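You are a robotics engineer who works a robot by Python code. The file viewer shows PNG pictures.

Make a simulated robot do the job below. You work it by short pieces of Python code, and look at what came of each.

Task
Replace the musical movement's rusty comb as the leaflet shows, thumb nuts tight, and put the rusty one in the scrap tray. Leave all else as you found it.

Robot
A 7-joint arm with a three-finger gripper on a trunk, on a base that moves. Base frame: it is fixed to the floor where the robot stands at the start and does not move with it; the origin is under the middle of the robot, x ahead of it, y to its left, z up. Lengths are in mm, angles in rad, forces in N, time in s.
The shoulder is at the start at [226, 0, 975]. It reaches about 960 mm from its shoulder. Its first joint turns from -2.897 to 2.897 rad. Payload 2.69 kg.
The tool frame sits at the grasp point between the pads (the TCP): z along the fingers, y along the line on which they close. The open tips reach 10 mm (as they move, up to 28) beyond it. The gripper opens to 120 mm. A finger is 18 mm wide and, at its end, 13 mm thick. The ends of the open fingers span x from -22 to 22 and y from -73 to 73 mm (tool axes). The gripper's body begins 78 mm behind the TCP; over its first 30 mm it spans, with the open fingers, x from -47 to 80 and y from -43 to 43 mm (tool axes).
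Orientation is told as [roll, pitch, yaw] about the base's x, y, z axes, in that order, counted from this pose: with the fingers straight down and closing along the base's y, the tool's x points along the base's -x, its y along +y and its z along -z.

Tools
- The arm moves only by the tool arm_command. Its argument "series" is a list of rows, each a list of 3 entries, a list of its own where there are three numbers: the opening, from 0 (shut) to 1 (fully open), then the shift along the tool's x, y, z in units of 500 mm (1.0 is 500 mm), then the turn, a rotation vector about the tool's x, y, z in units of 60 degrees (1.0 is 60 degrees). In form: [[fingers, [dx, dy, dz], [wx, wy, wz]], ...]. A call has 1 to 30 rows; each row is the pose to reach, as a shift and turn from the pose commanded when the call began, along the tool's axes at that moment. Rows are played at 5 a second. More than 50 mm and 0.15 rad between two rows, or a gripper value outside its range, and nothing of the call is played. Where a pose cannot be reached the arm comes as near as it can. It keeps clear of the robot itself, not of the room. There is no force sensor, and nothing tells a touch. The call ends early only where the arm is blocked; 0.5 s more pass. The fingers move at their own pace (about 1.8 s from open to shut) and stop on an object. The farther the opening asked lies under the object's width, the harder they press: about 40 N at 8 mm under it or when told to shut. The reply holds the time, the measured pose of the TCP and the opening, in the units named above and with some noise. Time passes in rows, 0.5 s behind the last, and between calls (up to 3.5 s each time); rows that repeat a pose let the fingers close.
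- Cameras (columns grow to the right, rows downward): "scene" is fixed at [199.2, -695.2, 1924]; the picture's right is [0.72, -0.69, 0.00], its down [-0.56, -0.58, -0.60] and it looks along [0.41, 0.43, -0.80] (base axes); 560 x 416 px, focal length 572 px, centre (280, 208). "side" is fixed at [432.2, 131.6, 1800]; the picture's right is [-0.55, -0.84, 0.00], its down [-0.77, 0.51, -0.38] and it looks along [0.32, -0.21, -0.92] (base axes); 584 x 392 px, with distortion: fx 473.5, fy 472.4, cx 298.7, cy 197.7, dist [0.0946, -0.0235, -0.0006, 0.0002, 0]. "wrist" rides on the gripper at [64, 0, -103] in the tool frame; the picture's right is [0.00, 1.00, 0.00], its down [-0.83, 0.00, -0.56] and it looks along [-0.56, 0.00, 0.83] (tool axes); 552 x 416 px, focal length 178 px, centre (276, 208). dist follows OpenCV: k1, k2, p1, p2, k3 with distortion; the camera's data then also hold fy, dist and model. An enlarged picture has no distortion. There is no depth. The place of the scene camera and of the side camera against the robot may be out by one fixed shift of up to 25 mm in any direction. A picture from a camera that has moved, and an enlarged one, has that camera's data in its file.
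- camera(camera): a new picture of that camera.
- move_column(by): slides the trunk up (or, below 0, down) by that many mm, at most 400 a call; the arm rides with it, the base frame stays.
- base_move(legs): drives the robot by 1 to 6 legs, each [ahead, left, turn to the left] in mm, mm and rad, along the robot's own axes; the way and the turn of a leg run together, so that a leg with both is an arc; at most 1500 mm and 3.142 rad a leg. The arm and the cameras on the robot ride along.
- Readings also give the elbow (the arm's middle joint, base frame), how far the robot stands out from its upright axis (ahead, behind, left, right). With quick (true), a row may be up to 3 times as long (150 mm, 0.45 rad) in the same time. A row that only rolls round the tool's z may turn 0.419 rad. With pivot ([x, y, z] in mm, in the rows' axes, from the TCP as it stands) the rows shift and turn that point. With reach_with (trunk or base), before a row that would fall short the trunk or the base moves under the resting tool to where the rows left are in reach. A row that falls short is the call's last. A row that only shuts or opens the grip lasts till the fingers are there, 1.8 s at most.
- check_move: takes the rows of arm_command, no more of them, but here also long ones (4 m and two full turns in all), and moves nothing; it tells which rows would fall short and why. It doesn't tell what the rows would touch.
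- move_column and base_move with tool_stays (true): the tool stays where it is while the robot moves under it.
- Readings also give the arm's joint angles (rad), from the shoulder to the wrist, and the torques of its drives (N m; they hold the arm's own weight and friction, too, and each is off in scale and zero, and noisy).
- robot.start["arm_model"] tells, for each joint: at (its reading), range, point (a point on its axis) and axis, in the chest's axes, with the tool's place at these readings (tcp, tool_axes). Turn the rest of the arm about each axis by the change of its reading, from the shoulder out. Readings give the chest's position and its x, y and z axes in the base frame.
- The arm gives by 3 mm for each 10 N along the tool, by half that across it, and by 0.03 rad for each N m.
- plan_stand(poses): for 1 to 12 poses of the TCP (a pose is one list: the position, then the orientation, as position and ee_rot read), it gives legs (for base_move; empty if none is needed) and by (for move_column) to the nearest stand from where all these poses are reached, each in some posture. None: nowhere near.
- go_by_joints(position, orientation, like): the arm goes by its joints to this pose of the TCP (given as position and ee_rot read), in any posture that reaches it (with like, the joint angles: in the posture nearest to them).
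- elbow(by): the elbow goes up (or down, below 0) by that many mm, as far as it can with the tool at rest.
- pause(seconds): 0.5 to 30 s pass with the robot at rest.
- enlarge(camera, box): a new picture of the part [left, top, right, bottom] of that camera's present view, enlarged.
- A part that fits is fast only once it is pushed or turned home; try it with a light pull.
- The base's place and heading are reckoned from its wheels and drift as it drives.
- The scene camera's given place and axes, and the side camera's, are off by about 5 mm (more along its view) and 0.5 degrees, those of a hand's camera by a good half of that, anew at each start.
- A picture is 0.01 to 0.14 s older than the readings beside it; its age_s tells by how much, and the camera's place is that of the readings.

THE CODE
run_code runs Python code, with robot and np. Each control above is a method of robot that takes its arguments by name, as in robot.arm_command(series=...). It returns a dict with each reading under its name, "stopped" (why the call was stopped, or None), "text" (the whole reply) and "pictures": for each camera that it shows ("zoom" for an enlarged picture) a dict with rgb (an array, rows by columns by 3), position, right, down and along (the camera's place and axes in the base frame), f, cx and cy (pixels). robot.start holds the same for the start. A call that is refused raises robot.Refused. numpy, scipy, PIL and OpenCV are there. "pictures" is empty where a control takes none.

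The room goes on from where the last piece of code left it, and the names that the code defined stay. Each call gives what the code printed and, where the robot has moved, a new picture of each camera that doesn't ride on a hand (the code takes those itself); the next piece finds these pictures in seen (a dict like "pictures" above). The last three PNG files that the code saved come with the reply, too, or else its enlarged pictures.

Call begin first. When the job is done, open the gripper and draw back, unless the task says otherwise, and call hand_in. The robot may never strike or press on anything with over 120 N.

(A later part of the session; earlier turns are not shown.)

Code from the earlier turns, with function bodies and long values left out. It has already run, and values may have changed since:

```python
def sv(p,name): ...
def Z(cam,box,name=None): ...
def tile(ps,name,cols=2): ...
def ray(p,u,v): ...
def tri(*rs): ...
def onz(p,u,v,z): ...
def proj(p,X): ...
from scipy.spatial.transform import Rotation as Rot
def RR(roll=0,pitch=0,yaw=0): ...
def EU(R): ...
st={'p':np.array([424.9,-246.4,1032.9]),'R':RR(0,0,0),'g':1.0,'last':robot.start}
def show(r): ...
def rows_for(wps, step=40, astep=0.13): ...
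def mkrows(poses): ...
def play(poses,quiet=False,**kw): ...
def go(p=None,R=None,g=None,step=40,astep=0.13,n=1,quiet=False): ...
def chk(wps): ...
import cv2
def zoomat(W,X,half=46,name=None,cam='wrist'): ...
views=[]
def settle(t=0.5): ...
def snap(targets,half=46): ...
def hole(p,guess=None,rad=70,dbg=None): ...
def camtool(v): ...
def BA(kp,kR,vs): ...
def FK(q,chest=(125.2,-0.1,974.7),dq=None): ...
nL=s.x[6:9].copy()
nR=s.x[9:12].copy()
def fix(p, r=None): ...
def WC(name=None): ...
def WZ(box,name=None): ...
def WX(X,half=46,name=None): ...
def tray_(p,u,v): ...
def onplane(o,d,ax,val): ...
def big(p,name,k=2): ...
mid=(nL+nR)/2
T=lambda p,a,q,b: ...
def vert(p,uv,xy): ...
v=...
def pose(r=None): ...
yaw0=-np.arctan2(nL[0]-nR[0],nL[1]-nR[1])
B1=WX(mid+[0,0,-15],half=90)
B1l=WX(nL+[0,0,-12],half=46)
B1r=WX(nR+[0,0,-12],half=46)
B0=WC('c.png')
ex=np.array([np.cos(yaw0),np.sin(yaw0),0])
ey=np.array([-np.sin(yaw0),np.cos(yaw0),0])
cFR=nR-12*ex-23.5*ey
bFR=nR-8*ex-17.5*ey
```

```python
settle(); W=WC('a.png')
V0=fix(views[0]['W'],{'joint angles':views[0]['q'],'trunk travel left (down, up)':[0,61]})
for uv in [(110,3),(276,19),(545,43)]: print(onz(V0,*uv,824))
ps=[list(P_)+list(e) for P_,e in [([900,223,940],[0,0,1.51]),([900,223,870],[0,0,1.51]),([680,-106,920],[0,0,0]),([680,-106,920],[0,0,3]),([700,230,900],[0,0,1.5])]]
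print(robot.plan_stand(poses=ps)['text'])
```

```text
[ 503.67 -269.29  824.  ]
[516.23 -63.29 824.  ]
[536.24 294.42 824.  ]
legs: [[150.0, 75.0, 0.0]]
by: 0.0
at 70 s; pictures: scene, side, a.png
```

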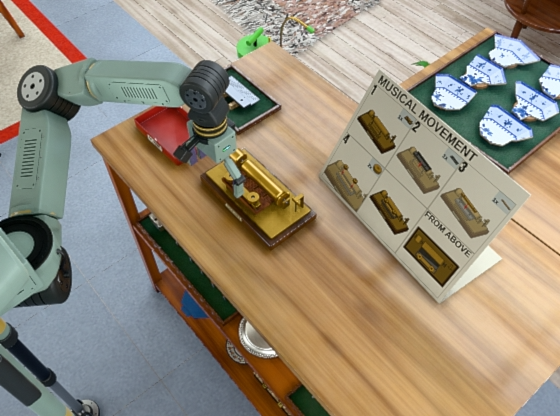

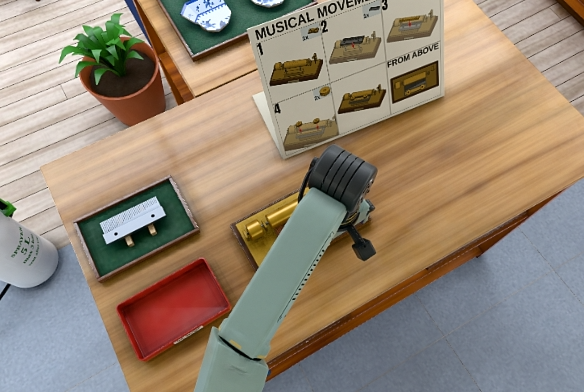

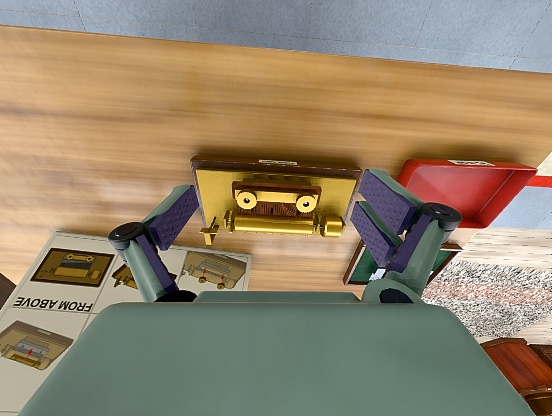

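```python
r=robot.base_move(legs=[[90,60,0]]); print(r['text'])
r=robot.move_column(by=40); print(r['text'])
rs=[settle() for i in range(4)]
print([x['chest position'] for x in rs],[x['robot x, y, heading'] for x in rs],rs[-1]['chest axes'])
```

```text
time_s: 71.9
position: [710.1, -6.2, 998.8]
ee_rot: [0.0, 0.0, -0.002]
finger_gap: 119.9
joint angles: [-0.897, 1.958, 1.122, 1.895, 1.044, 1.834, 1.984]
joint torques: [0.07, 14.5, -8.22, -4.14, -0.04, 0.05, 0.09]
elbow: [546.4, 295.6, 1125.0]
trunk travel left (down, up): [-551.0, 62.0]
robot x, y, heading: [89.8, 60.8, -0.004]
stands out: [669.0, 306.0, 306.0, 306.0]
chest position: [215.5, 57.5, 973.4]
chest axes: [[1.0, -0.0008, -0.0003], [0.0008, 1.0, -0.0001], [0.0003, 0.0001, 1.0]]
time_s: 72.9
position: [710.4, -7.5, 1038.4]
ee_rot: [0.0, 0.0, -0.002]
finger_gap: 119.9
joint angles: [-0.895, 1.96, 1.117, 1.89, 1.042, 1.84, 1.984]
joint torques: [0.57, 15.07, -8.52, -4.21, -0.13, 0.12, 0.12]
elbow: [543.4, 291.7, 1163.3]
trunk travel left (down, up): [-591.0, 22.0]
robot x, y, heading: [90.3, 61.1, -0.004]
stands out: [669.0, 306.0, 306.0, 306.0]
chest position: [216.2, 60.1, 1010.1]
chest axes: [[1.0, -0.0008, -0.0003], [0.0008, 1.0, 0.0], [0.0003, 0.0, 1.0]]
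[[216.0, 60.1, 1010.1], [216.0, 60.1, 1010.1], [216.0, 60.1, 1010.1], [216.0, 60.1, 1010.1]] [[90.3, 61.1, -0.004], [90.3, 61.1, -0.004], [90.3, 61.1, -0.004], [90.3, 61.1, -0.004]] [[1.0, -0.0008, 0.0], [0.0008, 1.0, 0.0], [0.0, 0.0, 1.0]]
at 75 s; pictures: scene, side
```

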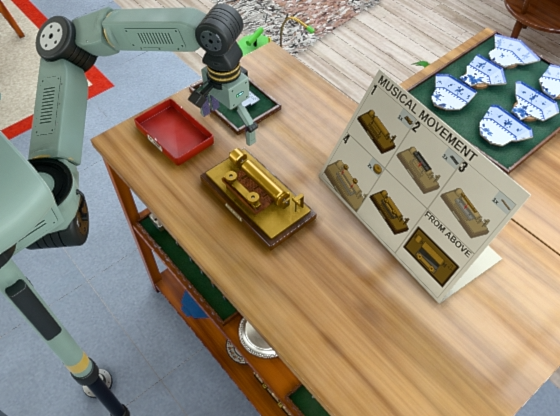

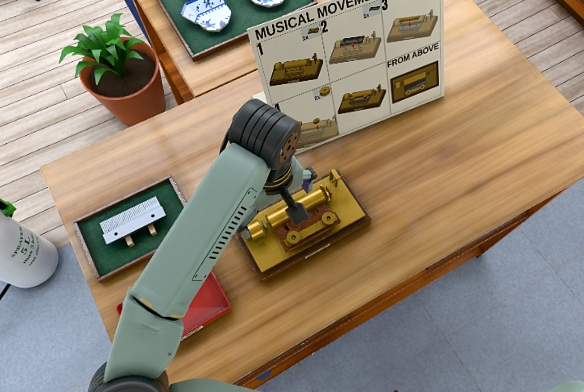

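```python
def pose(r=None):
    r=r or st['last']; up=r['trunk travel left (down, up)'][1]
    return FK(r['joint angles'],chest=(215.5,60.0,974.7+(61.0-up)))
print(pose()[0])
st['p']=np.array([710.3,-5.9,1039.]); st['R']=RR()
def err(p,R):
    P,Rm=pose(); return np.array(p,float)-P, Rot.from_matrix(R@Rm.T).as_rotvec()
def servo(p,R,g=None,it=4,tol=0.35,rtol=0.003,step=40,first=True,verbose=True):
    p=np.array(p,float)
    if first: go(p+st.get('b',np.zeros(3)),R,g,step=step,quiet=True); settle()
    for i in range(it):
        e,w=err(p,R)
        if verbose: print('  e',e,'w',(w*1000).round(1))
        if np.abs(e).max()<tol and np.abs(w).max()<rtol: break
        if np.abs(e).max()>8: print('large error, no correction'); break
        go(st['p']+e*0.9,Rot.from_rotvec(w*0.8).as_matrix()@st['R'],quiet=True); settle()
    else:
        e,w=err(p,R)
        if verbose: print('  e',e,'w',(w*1000).round(1))
    st['b']=st['p']-p
    return e
def nuts_obs(targets):
    out=[]
    for X in targets:
        z=WX(X); h=hole(z,guess=proj(z,X)); out.append((z,h[0]))
    return out
O=[]
for P_,y in [([720,-66,985],0),([650,-66,985],0),([682,-66,985],1.51)]:
    servo(P_,RR(0,0,y)); print(st['last']['joint angles'],st['last']['trunk travel left (down, up)'])
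    O.append(nuts_obs([nL,nR]))
for j in range(2):
    print(tri(*[ray(o[j][0],*o[j][1]) for o in O]),[onz(o[j][0],*o[j][1],904.5) for o in O])
```

```text
[ 709.9    -5.98 1042.17]
  e [ 1.14 -0.36 -2.41] w [-0.7  1.1  0.5]
  e [ 0.39  0.55 -0.4 ] w [1.5 0.4 0.6]
  e [-0.74 -0.94 -0.7 ] w [-0.1  1.7 -1.5]
  e [0.41 0.4  0.58] w [-0.4  1.3  1.4]
  e [-0.74 -0.94 -0.7 ] w [-0.1  1.7 -1.5]
[-0.747, 1.929, 1.255, 1.916, 1.124, 1.726, 1.878] [-591.0, 22.0]
  e [-0.22 -0.47  3.45] w [0.  0.7 0.7]
  e [-0.   -0.   -0.65] w [0.7 0.1 1.5]
  e [-0.26 -0.63 -0.17] w [ 0.4  0.6 -0.2]
  e [-0.26 -0.63 -0.17] w [ 0.4  0.6 -0.2]
  e [-0.04  1.24  0.27] w [ 1.6 -0.5  0.2]
[-0.819, 1.944, 1.164, 2.121, 1.038, 1.693, 1.728] [-591.0, 22.0]
  e [-1.05  0.74 -0.84] w [ 2.2 -3.4  2.9]
  e [0.1  0.87 0.35] w [-4.7  3.2 -5.4]
  e [0.91 0.39 0.53] w [ 2.2 -3.8  4.2]
  e [-0.46 -0.15 -0.47] w [-3.9  4.3 -3.5]
  e [0.02 0.36 0.02] w [ 3.7 -3.8  4.6]
[-0.801, 1.963, 1.222, 2.03, 1.059, 1.682, 0.307] [-591.0, 22.0]
(array([683.37, -23.66, 903.86]), [0.9892641721642053, 0.4864922870687519, 0.6642486850139869]) [array([684.16, -23.31, 904.5 ]), array([682.74, -24.25, 904.5 ]), array([682.69, -24.1 , 904.5 ])]
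(array([ 678.64, -104.25,  904.96]), [0.987182680767852, 0.38870864482356854, 0.6339548450496141]) [array([ 679.67, -104.59,  904.5 ]), array([ 678.46, -104.2 ,  904.5 ]), array([ 678.01, -104.08,  904.5 ])]
at 93 s; pictures: scene, side, 241_zoom.png, 252_zoom.png, 253_zoom.png
```

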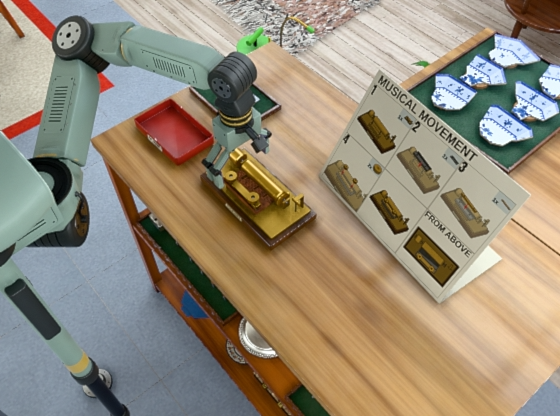

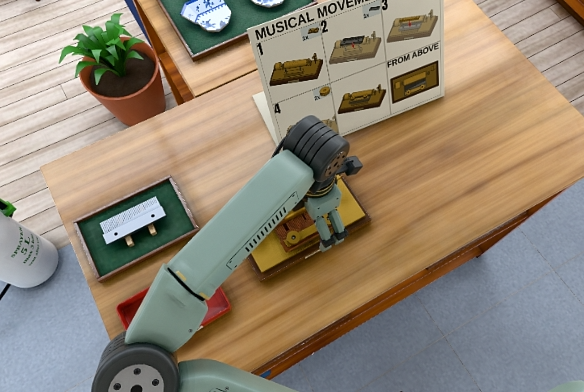

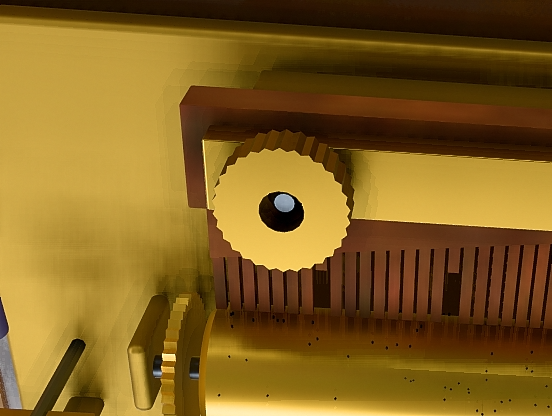

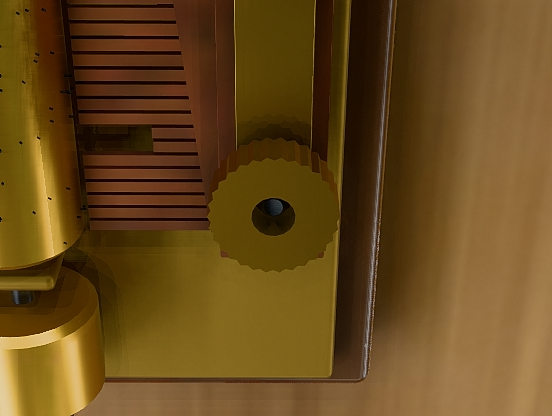

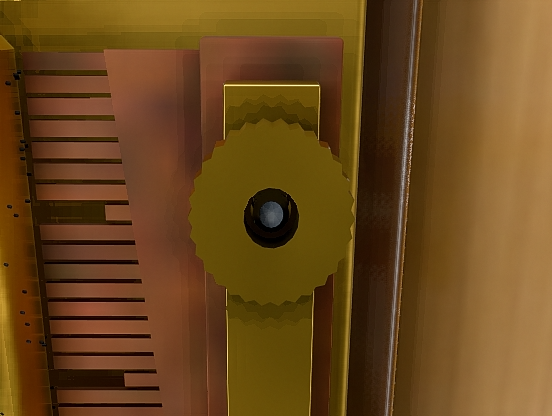

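```python
def info():
    r=st['last']; P,R=pose(); print('t',r['time_s'],'FK',P,EU(R).round(3),'| meas-FK',np.array(r['position'])-P,'| cmd-FK',st['p']-P,'chest',r['chest position'],r['trunk travel left (down, up)'][1],'gap',r['finger_gap'],'q',r['joint angles'],'tau',r['joint torques'])
O=[]
for P_,y in [([682,-20,985],1.51),([682,-100,985],1.51),([720,-66,985],0),([650,-66,985],0),([660,-66,985],3.0)]:
    go(P_,RR(0,0,y),quiet=True); settle(1); info()
    O.append(nuts_obs([nL,nR]))
for j in range(2):
    print(tri(*[ray(o[j][0],*o[j][1]) for o in O]),[onz(o[j][0],*o[j][1],904.5) for o in O])
go([820,200,985],RR(0,0,1.51),quiet=True); settle(1); info(); N0=WC('a.png')
```

```text
t 94.6 FK [681.47 -21.25 985.69] [0.   0.   1.51] | meas-FK [-0.67 -2.05 -0.39] | cmd-FK [ 0.53  1.25 -0.69] chest [215.7, 59.1, 1013.2] 22.0 gap 119.9 q [-0.923, 1.927, 1.182, 2.068, 1.066, 1.716, 0.382] tau [0.09, 13.64, -8.28, -4.03, -0.1, -0.01, 0.07]
t 96.4 FK [682.91 -99.75 985.  ] [-0.   -0.    1.51] | meas-FK [ 0.19 -1.55 -0.3 ] | cmd-FK [-0.91 -0.25 -0.  ] chest [215.7, 59.1, 1013.2] 22.0 gap 119.9 q [-0.703, 1.991, 1.257, 1.991, 1.061, 1.665, 0.255] tau [0.2, 13.7, -8.38, -4.29, -0.07, 0.01, 0.05]
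t 100.1 FK [720.44 -66.25 985.11] [-0.  0.  0.] | meas-FK [-0.14 -1.25 -0.41] | cmd-FK [-0.44  0.25 -0.11] chest [215.8, 60.3, 1015.2] 22.0 gap 119.9 q [-0.71, 1.833, 1.196, 1.916, 1.185, 1.815, 1.833] tau [0.18, 15.77, -8.82, -2.99, -0.03, 0.04, 0.06]
t 102.7 FK [649.27 -67.19 985.91] [-0.01  0.    0.  ] | meas-FK [-0.17 -1.01  0.39] | cmd-FK [ 0.73  1.19 -0.91] chest [215.8, 60.3, 1015.2] 22.0 gap 119.9 q [-0.771, 1.841, 1.112, 2.122, 1.089, 1.792, 1.669] tau [0.19, 13.89, -8.02, -3.76, -0.05, 0.04, 0.06]
t 109.0 FK [659.25 -65.79 984.8 ] [ 0. -0.  3.] | meas-FK [ 0.05 -1.81 -1.1 ] | cmd-FK [ 0.75 -0.21  0.2 ] chest [215.8, 60.3, 1015.7] 22.0 gap 119.9 q [-0.819, 1.953, 1.182, 2.096, 1.042, 1.688, -1.241] tau [0.11, 13.25, -8.19, -4.26, -0.04, -0.08, 0.07]
(array([682.91, -24.46, 905.3 ]), [0.39076220343359364, 0.7424393881582263, 0.3440398378392339, 0.4431303988843962, 0.3289872226995067]) [array([683.25, -23.94, 904.5 ]), array([682.25, -23.49, 904.5 ]), array([683.33, -24.47, 904.5 ]), array([683.  , -24.65, 904.5 ]), array([683.06, -24.21, 904.5 ])]
(array([ 678.36, -103.96,  905.22]), [0.2570420847660735, 0.767295257436685, 0.3425052787035382, 0.21365276391694218, 0.4333741012850111]) [array([ 678.58, -104.18,  904.5 ]), array([ 677.63, -103.49,  904.5 ]), array([ 678.78, -104.24,  904.5 ]), array([ 678.59, -104.27,  904.5 ]), array([ 678.56, -103.82,  904.5 ])]
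t 112.8 FK [820.78 198.25 983.46] [-0.   -0.    1.51] | meas-FK [ 0.42 -0.35  1.64] | cmd-FK [-0.78  1.75  1.54] chest [216.2, 59.2, 1014.9] 22.0 gap 119.9 q [-1.086, 1.855, 1.323, 1.557, 1.285, 1.813, 1.093] tau [0.23, 18.74, -9.28, -2.31, -0.05, 0.03, 0.07]
at 113 s; pictures: scene, side, a.png
```

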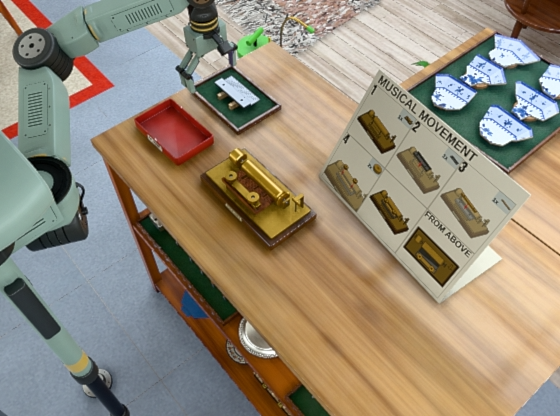

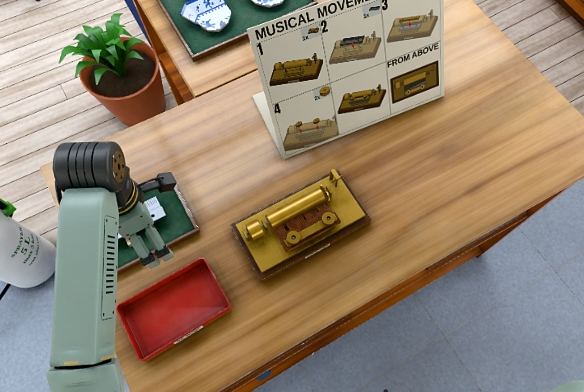

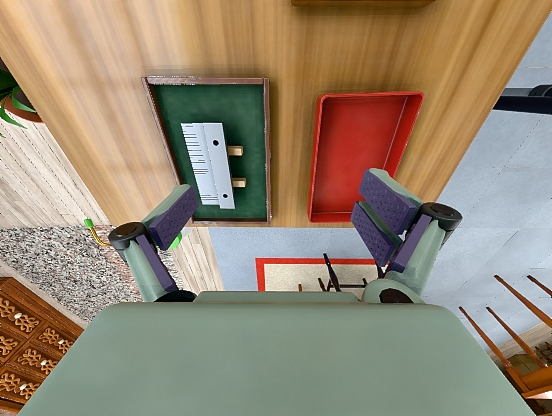

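```python
nL=np.array([683.0,-24.3,905.2]); nR=np.array([678.4,-104.0,905.2]); mid=(nL+nR)/2
yaw0=-np.arctan2(nL[0]-nR[0],nL[1]-nR[1]); ex=np.array([np.cos(yaw0),np.sin(yaw0),0]); ey=np.array([-np.sin(yaw0),np.cos(yaw0),0])
TIP=26.5
def servo(p,R,g=None,it=3,tol=0.45,rtol=0.006,step=40,first=True,verbose=True,gain=0.6,axes=(1,1,1)):
    p=np.array(p,float); ax=np.array(axes)
    if first: go(p,R,g,step=step,quiet=True); settle()
    for i in range(it+1):
        e,w=err(p,R)
        if verbose: print('  e',e,'w',(w*1000).round(1))
        if i==it or (np.abs(e*ax).max()<tol and np.abs(w).max()<rtol): break
        if np.abs(e*ax).max()>6: print('large error, no correction'); break
        go(st['p']+e*gain*ax,Rot.from_rotvec(w*0.4).as_matrix()@st['R'],quiet=True); settle()
    return e
def tool(X):
    P,R=pose(); return R.T@(np.array(X,float)-P)
def GZ(name=None,box=(221,135,331,218)): return WZ(box,name)
go([700,0,990],RR(0,0,0),g=45/120,quiet=True)
go([nL[0],nL[1],960],RR(0,0,-0.9),quiet=True); settle(); info()
servo([nL[0],nL[1],938],RR(0,0,-0.9)); info()
z=GZ('a.png'); h=hole(z,guess=proj(z,nL)); print(h,onz(z,*h[0],nL[2]))
```

```text
t 117.9 FK [682.82 -26.1  959.88] [ 0.  -0.  -0.9] | meas-FK [ 0.78 -1.2   0.62] | cmd-FK [0.18 1.8  0.12] chest [216.0, 59.1, 1014.3] 22.0 gap 44.8 q [-0.864, 1.782, 1.171, 2.105, 1.18, 1.791, 2.714] tau [0.13, 14.45, -8.44, -3.19, -0.02, 0.01, 0.01]
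  e [1.85 0.78 1.98] w [-0.1  1.4  0.2]
  e [-0.63  0.11  0.51] w [1.4 3.8 0.8]
  e [0.19 0.89 0.28] w [-0.1  3.2  0.1]
  e [-0.63  0.11  0.51] w [1.4 3.8 0.8]
t 121.9 FK [683.63 -24.41 937.49] [ 0.  -0.  -0.9] | meas-FK [-0.23 -0.19  1.61] | cmd-FK [0.21 1.18 2.17] chest [215.3, 59.3, 1015.8] 22.0 gap 44.8 q [-0.876, 1.759, 1.216, 2.135, 1.22, 1.758, 2.716] tau [0.09, 14.53, -8.52, -2.79, 0.0, 0.01, 0.07]
(array([278.31, 230.45]), (46.203243255615234, 50.17984390258789)) [683.24 -23.24 905.2 ]
at 122 s; pictures: scene, side, a.png
```

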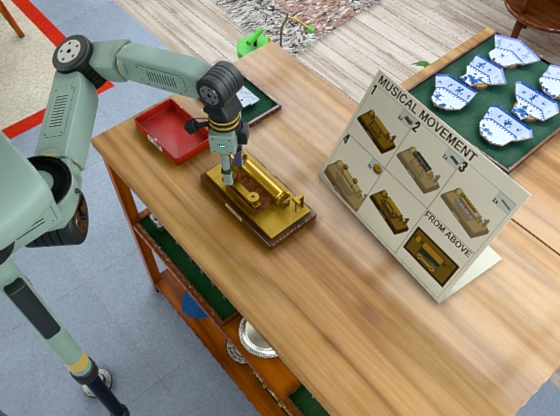

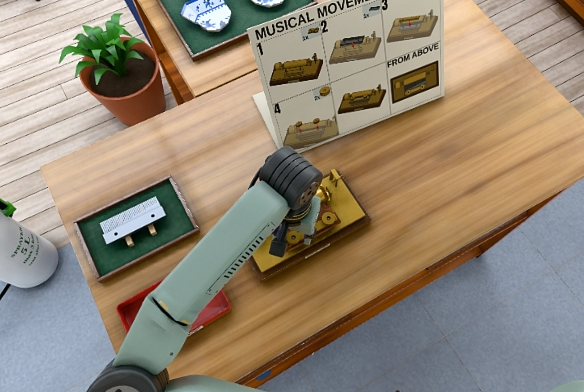

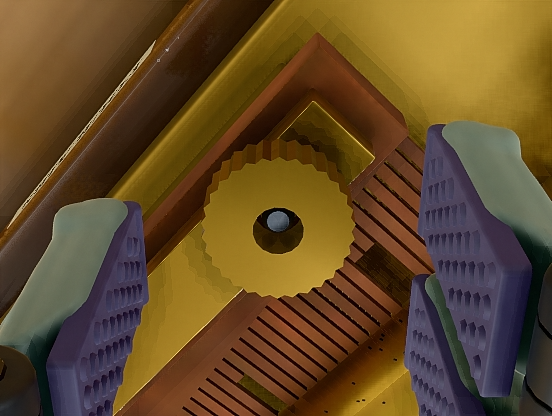

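```python
go(st['p']+[-0.4,0.5,-15.5],step=8,quiet=True); settle(); info()
z1=GZ(); h=hole(z1,guess=proj(z1,nL)); print(h,onz(z1,*h[0],nL[2]))
go(g=0.0,n=2,quiet=True); settle(); info()
z2=GZ(); h=hole(z2,guess=proj(z2,nL)); print(h,onz(z2,*h[0],nL[2]),tool(onz(z2,*h[0],nL[2])))
tile([z1,z2],'a.png'); Z('scene',[195,130,275,210],'b.png')
```

```text
t 123.3 FK [683.29 -23.86 921.77] [ 0.  -0.  -0.9] | meas-FK [ 0.11 -0.14  3.43] | cmd-FK [0.15 1.13 2.4 ] chest [215.3, 59.3, 1015.8] 22.0 gap 44.8 q [-0.881, 1.738, 1.246, 2.155, 1.25, 1.74, 2.712] tau [0.1, 14.9, -8.64, -2.8, 0.0, -0.01, 0.07]
(array([276.48, 278.35]), (48.293418884277344, 54.44108963012695)) [683.22 -23.4  905.2 ]
t 124.9 FK [682.81 -24.09 921.66] [-0.    0.01 -0.9 ] | meas-FK [-0.31 -0.11  3.54] | cmd-FK [0.64 1.36 2.51] chest [215.1, 59.2, 1015.8] 22.0 gap 25.4 q [-0.876, 1.742, 1.25, 2.15, 1.244, 1.744, 2.71] tau [-0.88, 14.55, -8.72, -3.7, 0.74, 0.23, 0.12]
(array([284.29, 278.39]), (48.47431945800781, 54.22735595703125)) [683.52 -22.71 905.2 ] [ 0.52  1.44 16.46]
at 125 s; pictures: scene, side, a.png, b.png
```

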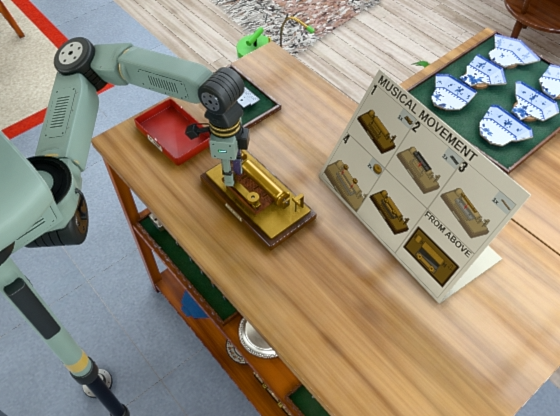

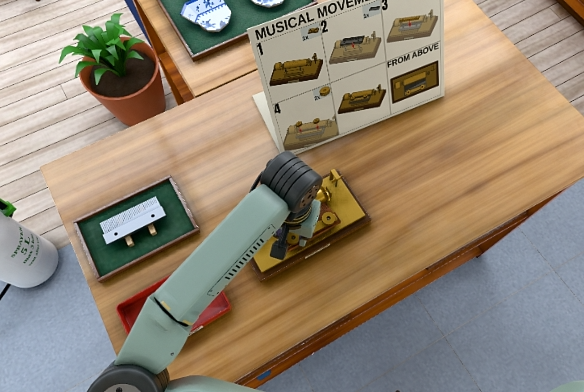

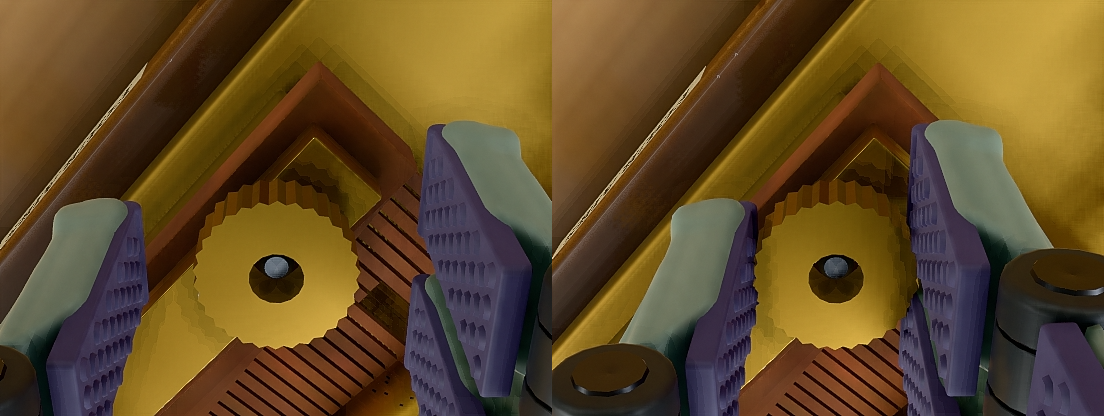

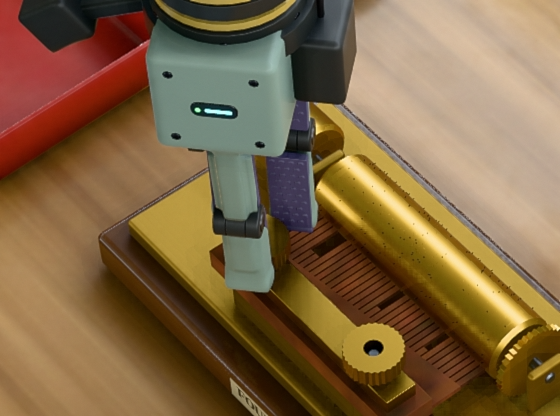

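```python
PIV=np.array([0.2,0.8,0.])
def turn(dyaw,dz=0.,astep=0.14,piv=PIV,quiet=True):
    p0,Rb=st['p'].copy(),st['R'].copy(); c=p0+Rb@piv
    n=max(1,int(np.ceil(abs(dyaw)/astep))); poses=[]
    for i in range(1,n+1):
        Ri=Rot.from_rotvec([0,0,dyaw*i/n]).as_matrix()@Rb
        poses.append((c-Ri@piv+[0,0,dz*i/n],Ri,st['g']))
    return play(poses,quiet=quiet)
Sref=Z('side',[225,155,385,285]); Cref=Z('scene',[195,140,325,255])
for i in range(4):
    turn(0.12); info()
z=GZ(); tile([z2,z],'a.png')
```

```text
t 125.5 FK [682.25 -23.91 921.8 ] [-0.    0.   -0.79] | meas-FK [ 0.15 -0.29  3.4 ] | cmd-FK [1.27 1.12 2.36] chest [215.2, 59.2, 1015.8] 22.0 gap 25.4 q [-0.885, 1.752, 1.253, 2.155, 1.239, 1.728, 2.601] tau [-0.68, 15.02, -8.32, -3.8, 0.54, 0.27, 0.0]
t 126.0 FK [681.99 -24.37 921.82] [-0.    0.   -0.66] | meas-FK [0.31 0.07 3.38] | cmd-FK [1.62 1.54 2.34] chest [215.2, 59.2, 1015.8] 22.0 gap 25.4 q [-0.89, 1.766, 1.26, 2.155, 1.23, 1.712, 2.484] tau [-1.23, 15.07, -8.36, -3.44, 0.5, 0.36, -0.01]
t 126.5 FK [682.   -24.59 921.82] [-0.    0.   -0.55] | meas-FK [0.4  0.19 3.38] | cmd-FK [1.7  1.73 2.35] chest [215.2, 59.1, 1015.7] 22.0 gap 25.4 q [-0.894, 1.78, 1.267, 2.155, 1.223, 1.698, 2.37] tau [-2.01, 15.76, -8.97, -4.76, 0.89, 0.63, 0.02]
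t 127.1 FK [682.22 -24.01 921.58] [-0.    0.   -0.42] | meas-FK [ 0.18 -0.59  3.62] | cmd-FK [1.58 1.13 2.59] chest [215.2, 59.1, 1015.8] 22.0 gap 25.4 q [-0.899, 1.796, 1.276, 2.154, 1.215, 1.684, 2.257] tau [-1.79, 15.63, -8.9, -5.04, 0.99, 0.63, 0.02]
at 127 s; pictures: scene, side, a.png
```

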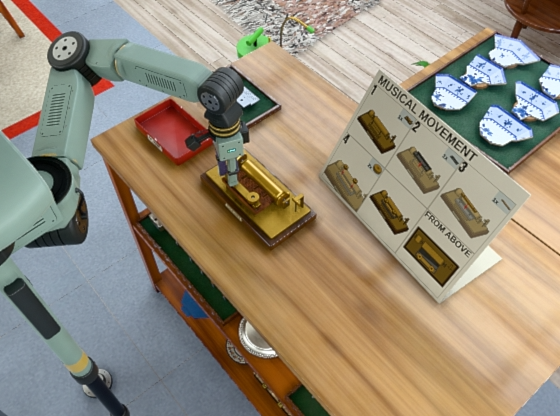

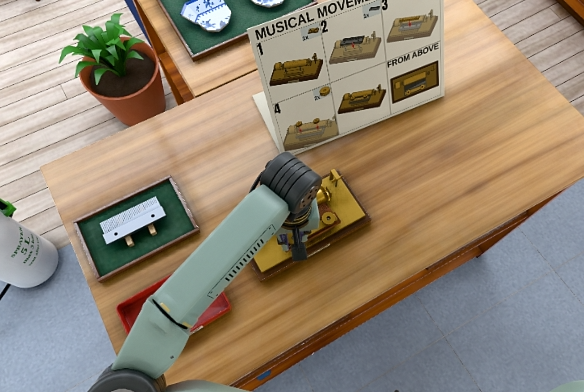

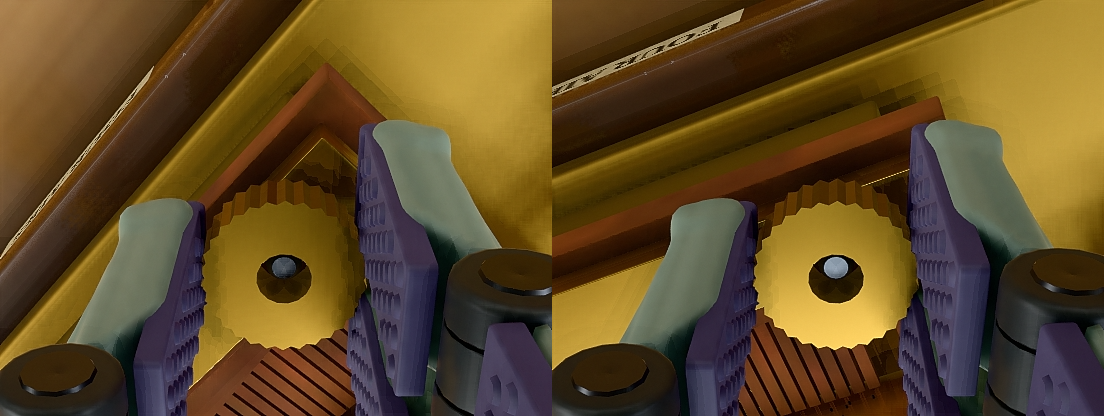

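```python
go(st['p']+[-1.2,0,0],quiet=True); info()
for i in range(4):
    turn(0.56); info()
z=GZ(); h=hole(z,guess=(284,278)); print(h); tile([z2,z],'a.png')
```

```text
t 127.4 FK [682.44 -24.74 922.24] [-0.01 -0.   -0.42] | meas-FK [-0.04  0.14  2.96] | cmd-FK [0.16 1.86 1.92] chest [215.4, 59.1, 1015.8] 22.0 gap 25.4 q [-0.899, 1.796, 1.274, 2.154, 1.215, 1.682, 2.253] tau [-1.89, 15.15, -9.15, -3.15, 0.1, 0.98, -0.03]
t 128.7 FK [682.16 -24.81 923.64] [-0.01  0.    0.13] | meas-FK [ 1.34 -2.19  0.06] | cmd-FK [0.89 1.97 0.53] chest [214.7, 60.2, 1014.9] 22.0 gap 25.4 q [-0.927, 1.888, 1.314, 2.154, 1.164, 1.595, 1.733] tau [-1.61, 14.38, -7.93, -3.42, 0.15, 0.85, 0.0]
t 129.9 FK [682.9  -25.05 924.54] [-0.    0.    0.69] | meas-FK [ 1.1  -2.25 -0.74] | cmd-FK [ 0.51  2.5  -0.38] chest [215.9, 58.8, 1014.3] 22.0 gap 25.4 q [-0.934, 1.922, 1.328, 2.152, 1.147, 1.566, 1.189] tau [-1.62, 14.21, -8.02, -3.62, 0.22, 0.66, 0.06]
t 131.0 FK [683.66 -24.68 924.45] [-0.01  0.01  1.25] | meas-FK [ 0.24 -0.92  0.05] | cmd-FK [-0.09  2.55 -0.29] chest [216.0, 58.7, 1014.8] 22.0 gap 25.1 q [-0.93, 1.885, 1.311, 2.152, 1.166, 1.593, 0.618] tau [-2.63, 14.17, -7.24, -3.84, 0.26, 1.91, 0.03]
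t 132.1 FK [683.88 -24.87 926.45] [-0.    0.01  1.82] | meas-FK [ 0.32 -0.33 -1.85] | cmd-FK [-0.41  3.18 -2.28] chest [215.1, 58.5, 1011.6] 22.0 gap 25.1 q [-0.937, 1.913, 1.318, 2.152, 1.152, 1.571, 0.063] tau [-1.59, 14.3, -7.75, -2.94, -0.19, 1.37, 0.07]
(array([284.32, 276.41]), (46.20747375488281, 53.416893005371094))
at 132 s; pictures: scene, side, a.png
```

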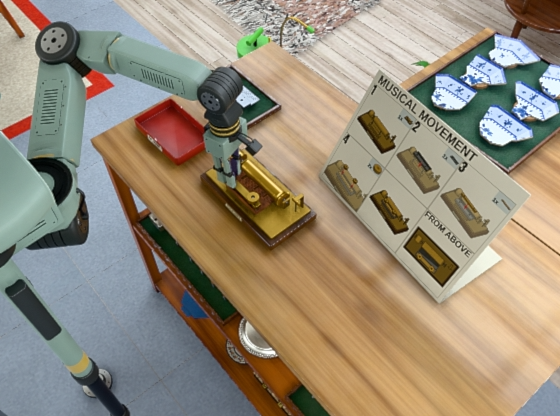

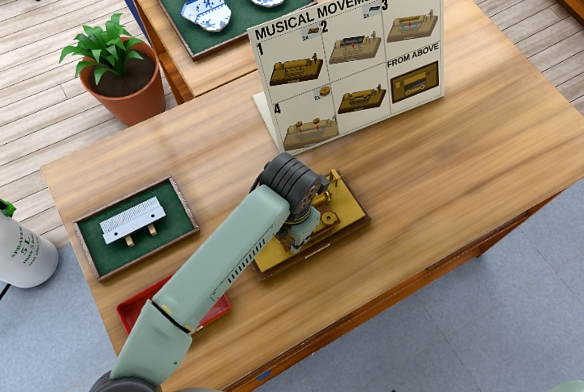

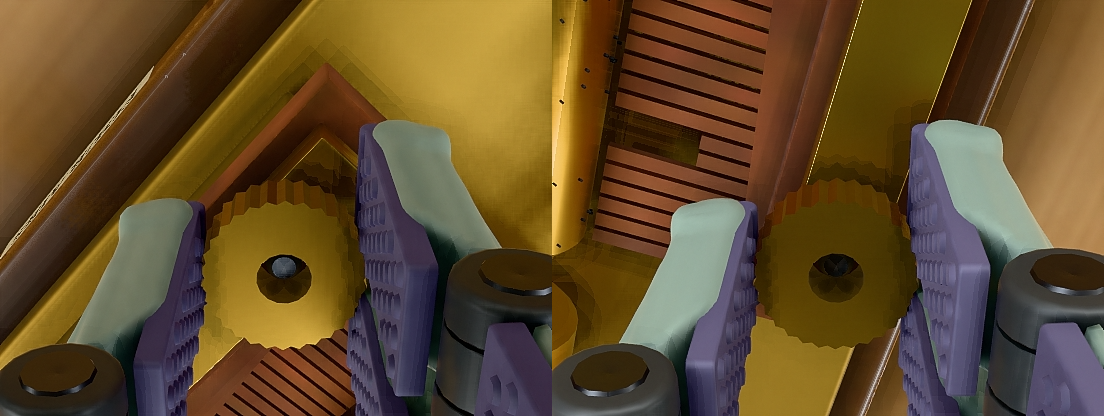

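```python
def pose(r=None):
    r=r or st['last']
    P,R=FK(r['joint angles'],chest=(215.5,60.0,1013.7))
    dz=0.5*(r['chest position'][2]-1013.7)+0.5*(r['position'][2]-P[2]-0.3)
    return P+[0,0,dz],R
PITCH=3.0
go(st['p']+[0,-1.5,1.3],quiet=True); info()
for i in range(3):
    turn(0.92,0.92*PITCH/2/np.pi); info()
z=GZ(); h=hole(z,guess=(284,278)); print(h); tile([z2,z],'a.png')
```

```text
t 132.4 FK [683.88 -24.87 924.27] [-0.    0.01  1.82] | meas-FK [ 0.32 -0.33  0.33] | cmd-FK [-0.41  1.68  1.19] chest [215.1, 58.6, 1011.5] 22.0 gap 25.1 q [-0.937, 1.913, 1.318, 2.152, 1.152, 1.571, 0.061] tau [0.02, 14.44, -8.76, -3.22, -0.28, 0.73, 0.0]
t 134.2 FK [683.35 -24.1  924.14] [-0.    0.01  2.74] | meas-FK [ 0.75 -0.3  -0.64] | cmd-FK [-0.48  1.34  1.76] chest [215.4, 58.6, 1011.7] 22.0 gap 25.1 q [-0.941, 1.941, 1.328, 2.154, 1.141, 1.555, -0.855] tau [0.0, 14.26, -9.63, -3.02, -0.96, 0.23, 0.07]
t 136.1 FK [683.49 -23.2  924.89] [ 0.    0.01 -2.62] | meas-FK [ 0.21 -1.7  -0.19] | cmd-FK [-1.31  0.22  1.46] chest [216.6, 58.6, 1014.0] 22.0 gap 25.1 q [-0.929, 1.894, 1.312, 2.155, 1.169, 1.597, -1.799] tau [-0.23, 13.94, -8.78, -2.57, -0.89, 0.51, 0.02]
t 137.8 FK [682.41 -24.03 925.67] [ 0.    0.01 -1.7 ] | meas-FK [ 0.09 -0.77  0.33] | cmd-FK [-0.49  0.36  1.11] chest [215.9, 58.9, 1014.6] 22.0 gap 25.1 q [-0.932, 1.922, 1.326, 2.155, 1.152, 1.574, -2.705] tau [1.29, 14.13, -10.1, -3.81, -0.69, -0.23, 0.02]
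(array([284.41, 276.51]), (48.4907112121582, 54.112369537353516))
at 138 s; pictures: scene, side, a.png
```

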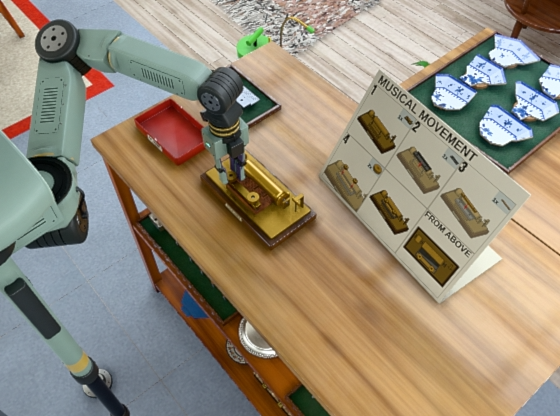

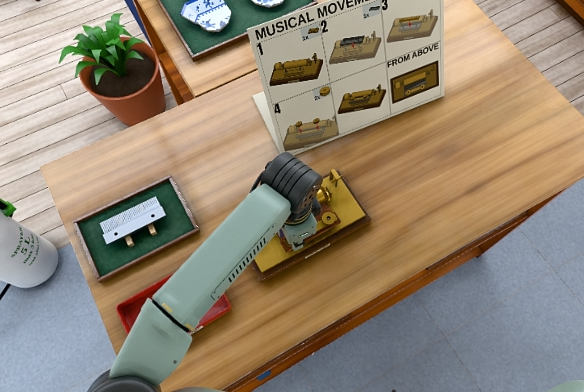

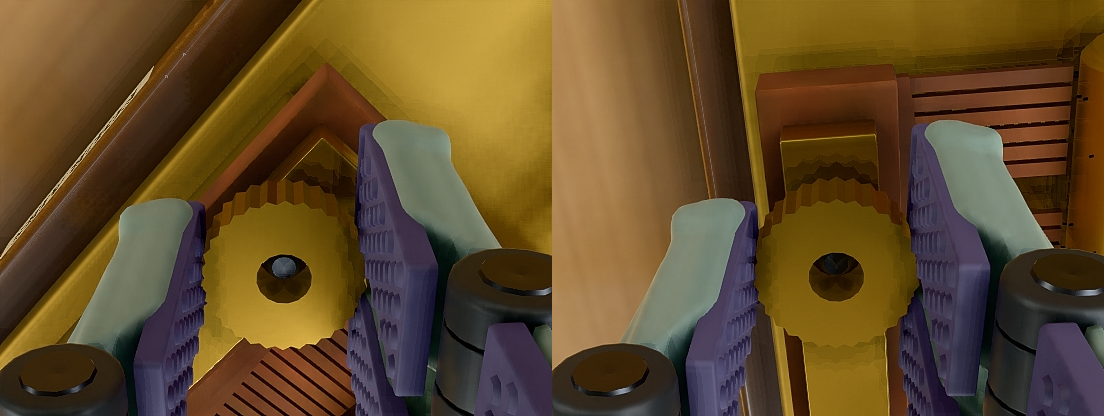

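```python
def gray(p): return cv2.cvtColor(np.asarray(p['rgb']).astype(np.uint8),cv2.COLOR_RGB2GRAY).astype(np.float32)
def shift(a,b,box=(150,20,400,150)):
    x0,y0,x1,y1=box; A=gray(a);B=gray(b)
    def hp(I): return cv2.GaussianBlur(I,(0,0),1.2)-cv2.GaussianBlur(I,(0,0),6)
    A=hp(A);B=hp(B); m=cv2.matchTemplate(B,A[y0:y1,x0:x1],cv2.TM_CCOEFF_NORMED); _,mx,_,loc=cv2.minMaxLoc(m)
    x,y=loc; dx=dy=0
    if 0<x<m.shape[1]-1: dx=0.5*(m[y,x-1]-m[y,x+1])/(m[y,x-1]-2*m[y,x]+m[y,x+1])
    if 0<y<m.shape[0]-1: dy=0.5*(m[y-1,x]-m[y+1,x])/(m[y-1,x]-2*m[y,x]+m[y+1,x])
    return np.array([x+dx-x0,y+dy-y0,mx])
def pulltest(d=2.5):
    a=GZ(); z0=pose()[0][2]; go(st['p']+[0,0,d],quiet=True); settle(); b=GZ(); z1=pose()[0][2]
    s=shift(a,b,(150,30,400,150)); print('pull',d,'dz',round(z1-z0,2),'bg shift',s,'tau',st['last']['joint torques']); return s,a,b
s,a,b=pulltest(); go(st['p']-[0,0,2.5],quiet=True)
go(g=42/120,n=2,quiet=True); info()
go(st['p']+[0,0,25],quiet=True); turn(-4.6,astep=0.4); info()
def nutheights():
    out=[]
    for X in (nL,nR):
        z=WX(X); h=hole(z,guess=proj(z,X)); out.append(vert(z,h[0],X))
    return out
go([645,-64,965],RR(0,0,yaw0),g=1,quiet=True); settle(); print(nutheights())
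z=WX(mid,half=80,name='a.png')
```

```text
pull 2.5 dz -0.02 bg shift [1.19 0.74 0.93] tau [0.98, 15.13, -12.63, -4.74, -0.57, -0.29, 0.05]
t 140.0 FK [681.58 -24.93 927.6 ] [-0.   0.  -1.7] | meas-FK [ 1.02 -0.47  0.4 ] | cmd-FK [ 0.34  1.26 -0.82] chest [215.6, 58.8, 1014.6] 22.0 gap 41.8 q [-0.93, 1.922, 1.323, 2.149, 1.141, 1.578, -2.704] tau [0.13, 13.14, -8.43, -3.63, -0.02, 0.0, 0.1]
t 143.6 FK [682.17 -25.43 952.41] [-0.    0.   -0.03] | meas-FK [ 0.23 -2.17  0.29] | cmd-FK [ 0.76  1.05 -0.62] chest [215.9, 59.0, 1015.3] 22.0 gap 41.8 q [-0.887, 1.815, 1.211, 2.117, 1.168, 1.735, 1.857] tau [0.09, 13.91, -8.35, -3.03, 0.05, 0.08, 0.05]
[array([682.81, -23.77, 905.38]), array([ 678.58, -103.59,  904.44])]
at 145 s; pictures: scene, side, a.png
```

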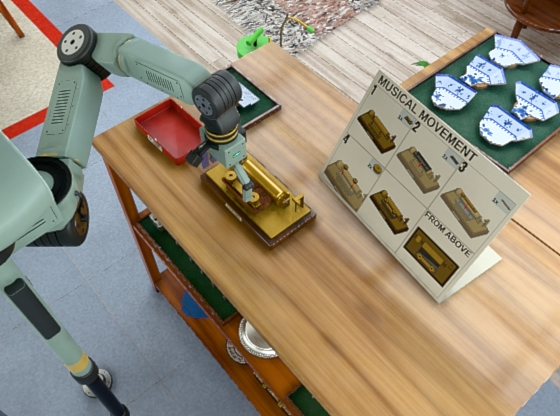

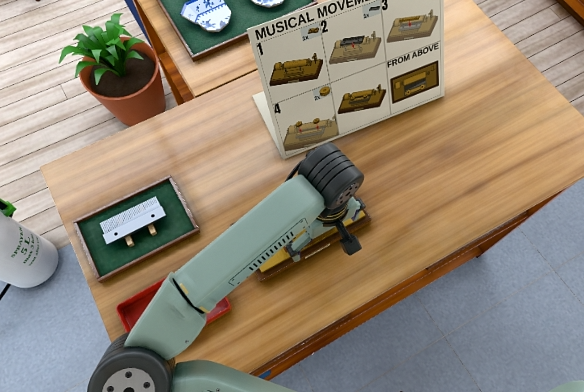

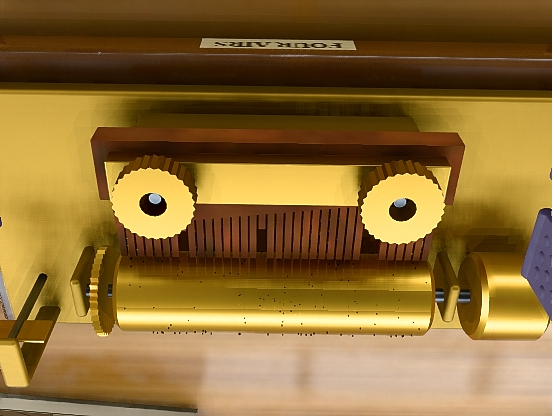

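```python
PITCH=1.15; PIV=np.array([0.,0.8,0.])
def q7(): return st['last']['joint angles'][6]
def curyaw(): return EU(st['R'])[2]
def nut_in_tool(z=None):
    z=z or GZ(); h=hole(z,guess=(282,277),rad=50); o,d=tray_(z,*h[0]); return onplane(o,d,0,0.0),h,z
def place_axis(C,z,yaw,g=None,step=20):
    R=RR(0,0,yaw); p=np.array([C[0],C[1],z])-R@PIV; return go(p,R,g,step=step,quiet=True)
def spin_to_q7(target,dz=0.):
    turn(q7()-target,dz,astep=0.14)
def fastspin_to_q7(target):
    turn(q7()-target,0,astep=0.4,piv=np.zeros(3)); 
    R=st['R']; go(np.array([CC[0],CC[1],st['p'][2]])-R@PIV,quiet=True)
def stroke_out():
    go(g=0.0,n=2,quiet=True); n0,h,z=nut_in_tool(); z0=pose()[0][2]; gap=st['last']['finger_gap']
    d=q7()+2.8; turn(d,PITCH*d/2/np.pi); settle(); n1,h,z=nut_in_tool(); z1=pose()[0][2]
    print('turn',round(d,2),'gap',gap,st['last']['finger_gap'],'nut in tool',n0,n1,'z',round(z0,2),round(z1,2),'cmd z',round(st['p'][2],2),'tau',st['last']['joint torques'])
    s,a,b=pulltest(); return d,s,a,b
CC=np.array([683.0,-23.4]); total={'L':5.48}
go([680,-30,965],g=42/120,quiet=True); place_axis(CC,950,-0.9); spin_to_q7(2.8); go(st['p']+[0,0,923.5-950],step=10,quiet=True); settle(); info()
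ims=[]
for k in range(2):
    d,s,a,b=stroke_out(); total['L']+=d; ims+=[a,b]
    if abs(s[1])>3: print('free?'); break
    go(st['p']-[0,0,2.5],quiet=True); go(g=42/120,n=2,quiet=True); print('released z',pose()[0][2]); fastspin_to_q7(2.8)
print(total); tile(ims,'a.png')
```

```text
t 150.1 FK [681.68 -24.75 923.7 ] [-0.   -0.   -0.97] | meas-FK [-0.18 -1.95  0.6 ] | cmd-FK [ 0.64  0.89 -0.2 ] chest [216.6, 58.3, 1013.8] 22.0 gap 42.4 q [-0.883, 1.751, 1.248, 2.155, 1.237, 1.731, 2.784] tau [0.23, 14.82, -8.65, -2.79, -0.02, 0.02, 0.07]
turn 5.58 gap 25.1 25.1 nut in tool [ 0.    1.36 16.71] [ 0.    1.37 16.61] z 923.4 923.95 cmd z 924.52 tau [1.14, 13.06, -8.39, -3.14, -0.69, -0.19, 0.08]
pull 2.5 dz 0.42 bg shift [ 0.16 -0.02  1.  ] tau [0.54, 13.92, -9.65, -2.93, -0.87, 0.35, 0.06]
released z 924.2649340579171
turn 5.52 gap 25.3 25.3 nut in tool [ 0.    1.3  15.97] [ 0.    1.32 16.02] z 924.36 925.03 cmd z 925.53 tau [1.13, 13.06, -8.46, -1.64, -1.36, -0.07, 0.05]
pull 2.5 dz -0.05 bg shift [-0.03 -0.08  0.99] tau [0.07, 13.97, -10.35, -3.25, -0.85, 0.44, 0.07]
released z 925.3008147767798
{'L': 16.587}
at 183 s; pictures: scene, side, a.png
```

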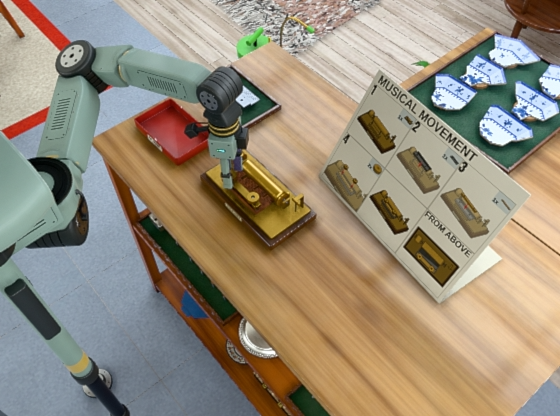

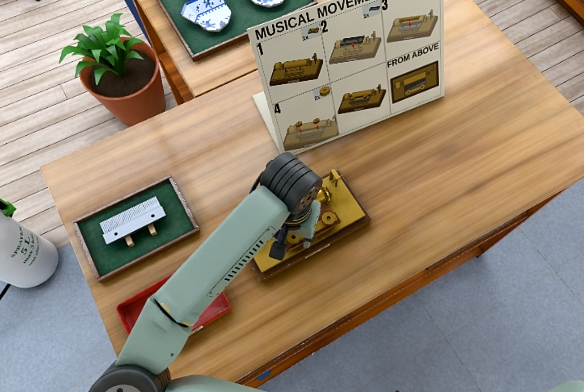

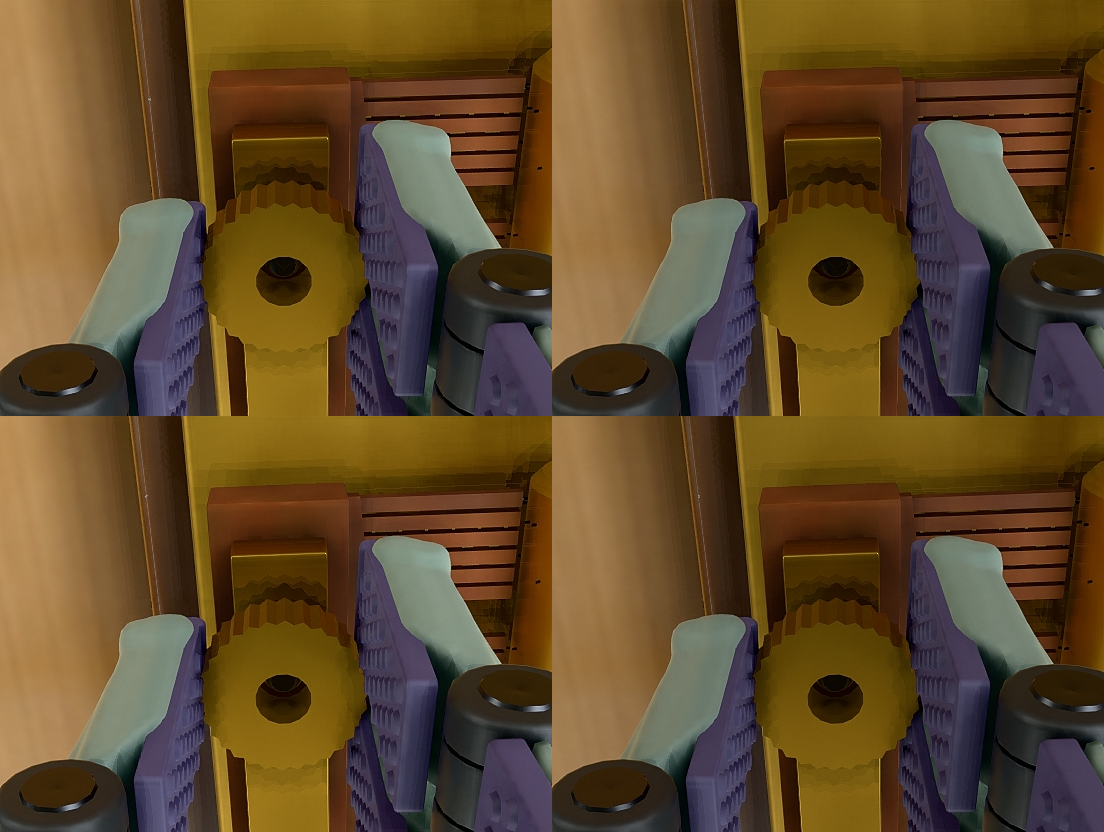

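```python
PITCH=1.25
def unscrew(key,n):
    global ims
    ims=[]
    for k in range(n):
        d,s,a,b=stroke_out(); total[key]+=d; ims+=[b]
        if abs(s[1])>2.5: print('free?'); return True
        go(st['p']-[0,0,2.5],quiet=True); go(g=42/120,n=2,quiet=True); print('released z',round(pose()[0][2],2),'total',round(total[key],2)); fastspin_to_q7(2.8)
    return False
free=unscrew('L',3); print(total); tile(ims,'a.png')
```

```text
turn 5.52 gap 24.9 24.9 nut in tool [ 0.    1.22 16.16] [ 0.    1.22 16.33] z 926.15 926.17 cmd z 926.63 tau [1.08, 13.13, -8.59, -3.11, -0.62, -0.34, 0.05]
pull 2.5 dz 0.32 bg shift [0.09 0.03 1.  ] tau [0.93, 14.31, -10.55, -4.13, -0.65, -0.14, 0.03]
released z 926.2 total 22.1
turn 5.5 gap 25.2 25.2 nut in tool [ 0.    1.16 17.24] [ 0.    1.15 17.26] z 927.4 927.69 cmd z 927.73 tau [0.34, 12.93, -7.96, -2.38, -0.93, 0.42, 0.04]
pull 2.5 dz 3.13 bg shift [ 2.34 -4.83  0.91] tau [0.19, 13.3, -8.36, -3.13, -0.76, 0.46, 0.06]
free?
{'L': 27.608999999999998}
at 211 s; pictures: scene, side, a.png
```

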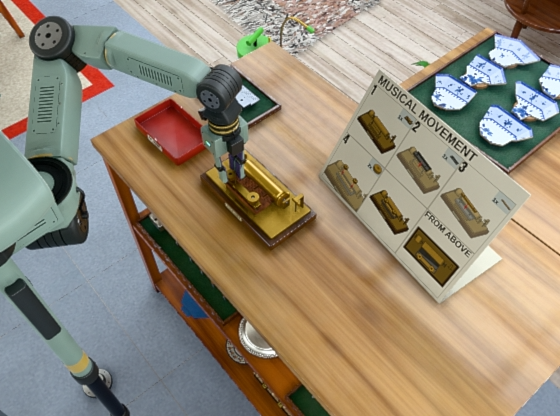

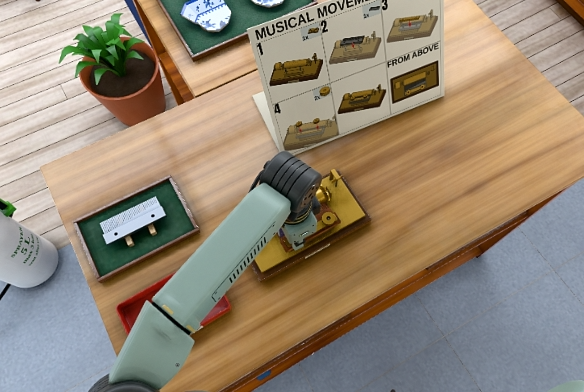

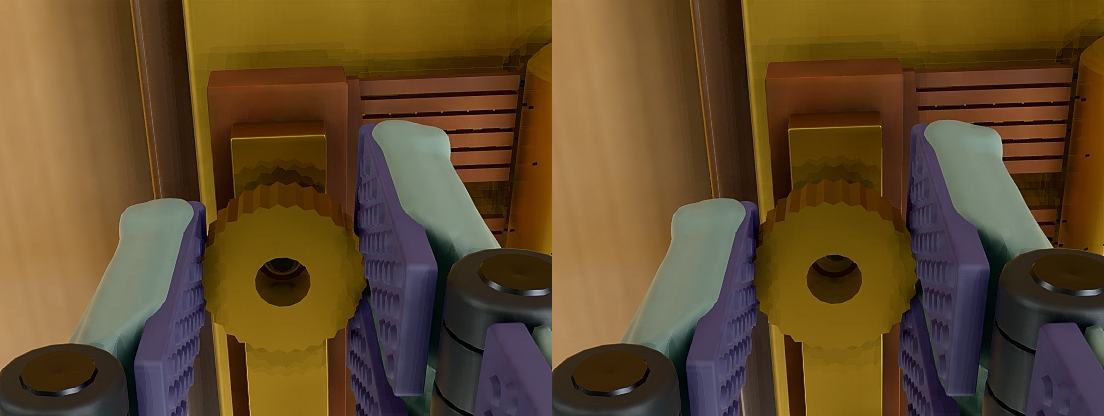

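```python
def jac(q):
    P,R=FK(q); J=np.zeros((6,7))
    for i in range(7):
        q2=np.array(q,float); q2[i]+=1e-4; P2,R2=FK(q2); J[:3,i]=(P2-P)/1e-4/1000; J[3:,i]=Rot.from_matrix(R2@R.T).as_rotvec()/1e-4
    return J
def force(tau0,r=None):
    r=r or st['last']; J=jac(r['joint angles'])[:3]; w=np.array([1,1,1,1,2,2,0.1])
    dt=np.array(r['joint torques'])-tau0
    return -np.linalg.lstsq(J.T*w[:,None],dt*w,rcond=None)[0]   # force on the hand
go(st['p']+[0,0,10],step=3,quiet=True); settle(); a=GZ(); info()
go(st['p']+[0,0,35],step=15,quiet=True); settle(); 
turn(-4.6,astep=0.3,piv=np.zeros(3)); go(R=RR(0,0,yaw0),quiet=True); settle(); info()
print(nut_in_tool()[:2]); b=WX(nL-[0,0,10]); 
go([640,-24,975],quiet=True); settle(); c=WX(nL-[0,0,10]); tile([a,b,c],'a.png')
chk([([720,-255,975],RR(0,0,yaw0)),([720,-255,850],RR(0,0,yaw0))])
```

```text
t 212.7 FK [681.36 -23.37 940.87] [-0.   -0.   -1.68] | meas-FK [ 0.84 -0.83  0.63] | cmd-FK [ 0.7   0.02 -0.64] chest [214.9, 59.7, 1013.1] 22.0 gap 25.2 q [-0.951, 1.977, 1.311, 2.133, 1.089, 1.559, -2.693] tau [0.22, 13.02, -8.33, -4.19, 0.01, -0.01, 0.07]
t 218.8 FK [681.52 -23.66 975.76] [-0.    0.   -0.05] | meas-FK [-0.12 -0.04  0.44] | cmd-FK [ 0.54  0.3  -0.53] chest [214.9, 59.7, 1012.6] 22.0 gap 25.2 q [-0.88, 1.834, 1.157, 2.08, 1.127, 1.784, 1.89] tau [0.02, 14.73, -8.48, -3.56, -0.03, 0.02, 0.02]
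(array([ 0.  ,  1.13, 17.17]), (array([282.31, 279.14]), (48.256412506103516, 55.00286102294922)))
every row is in reach
at 220 s; pictures: scene, side, a.png
```

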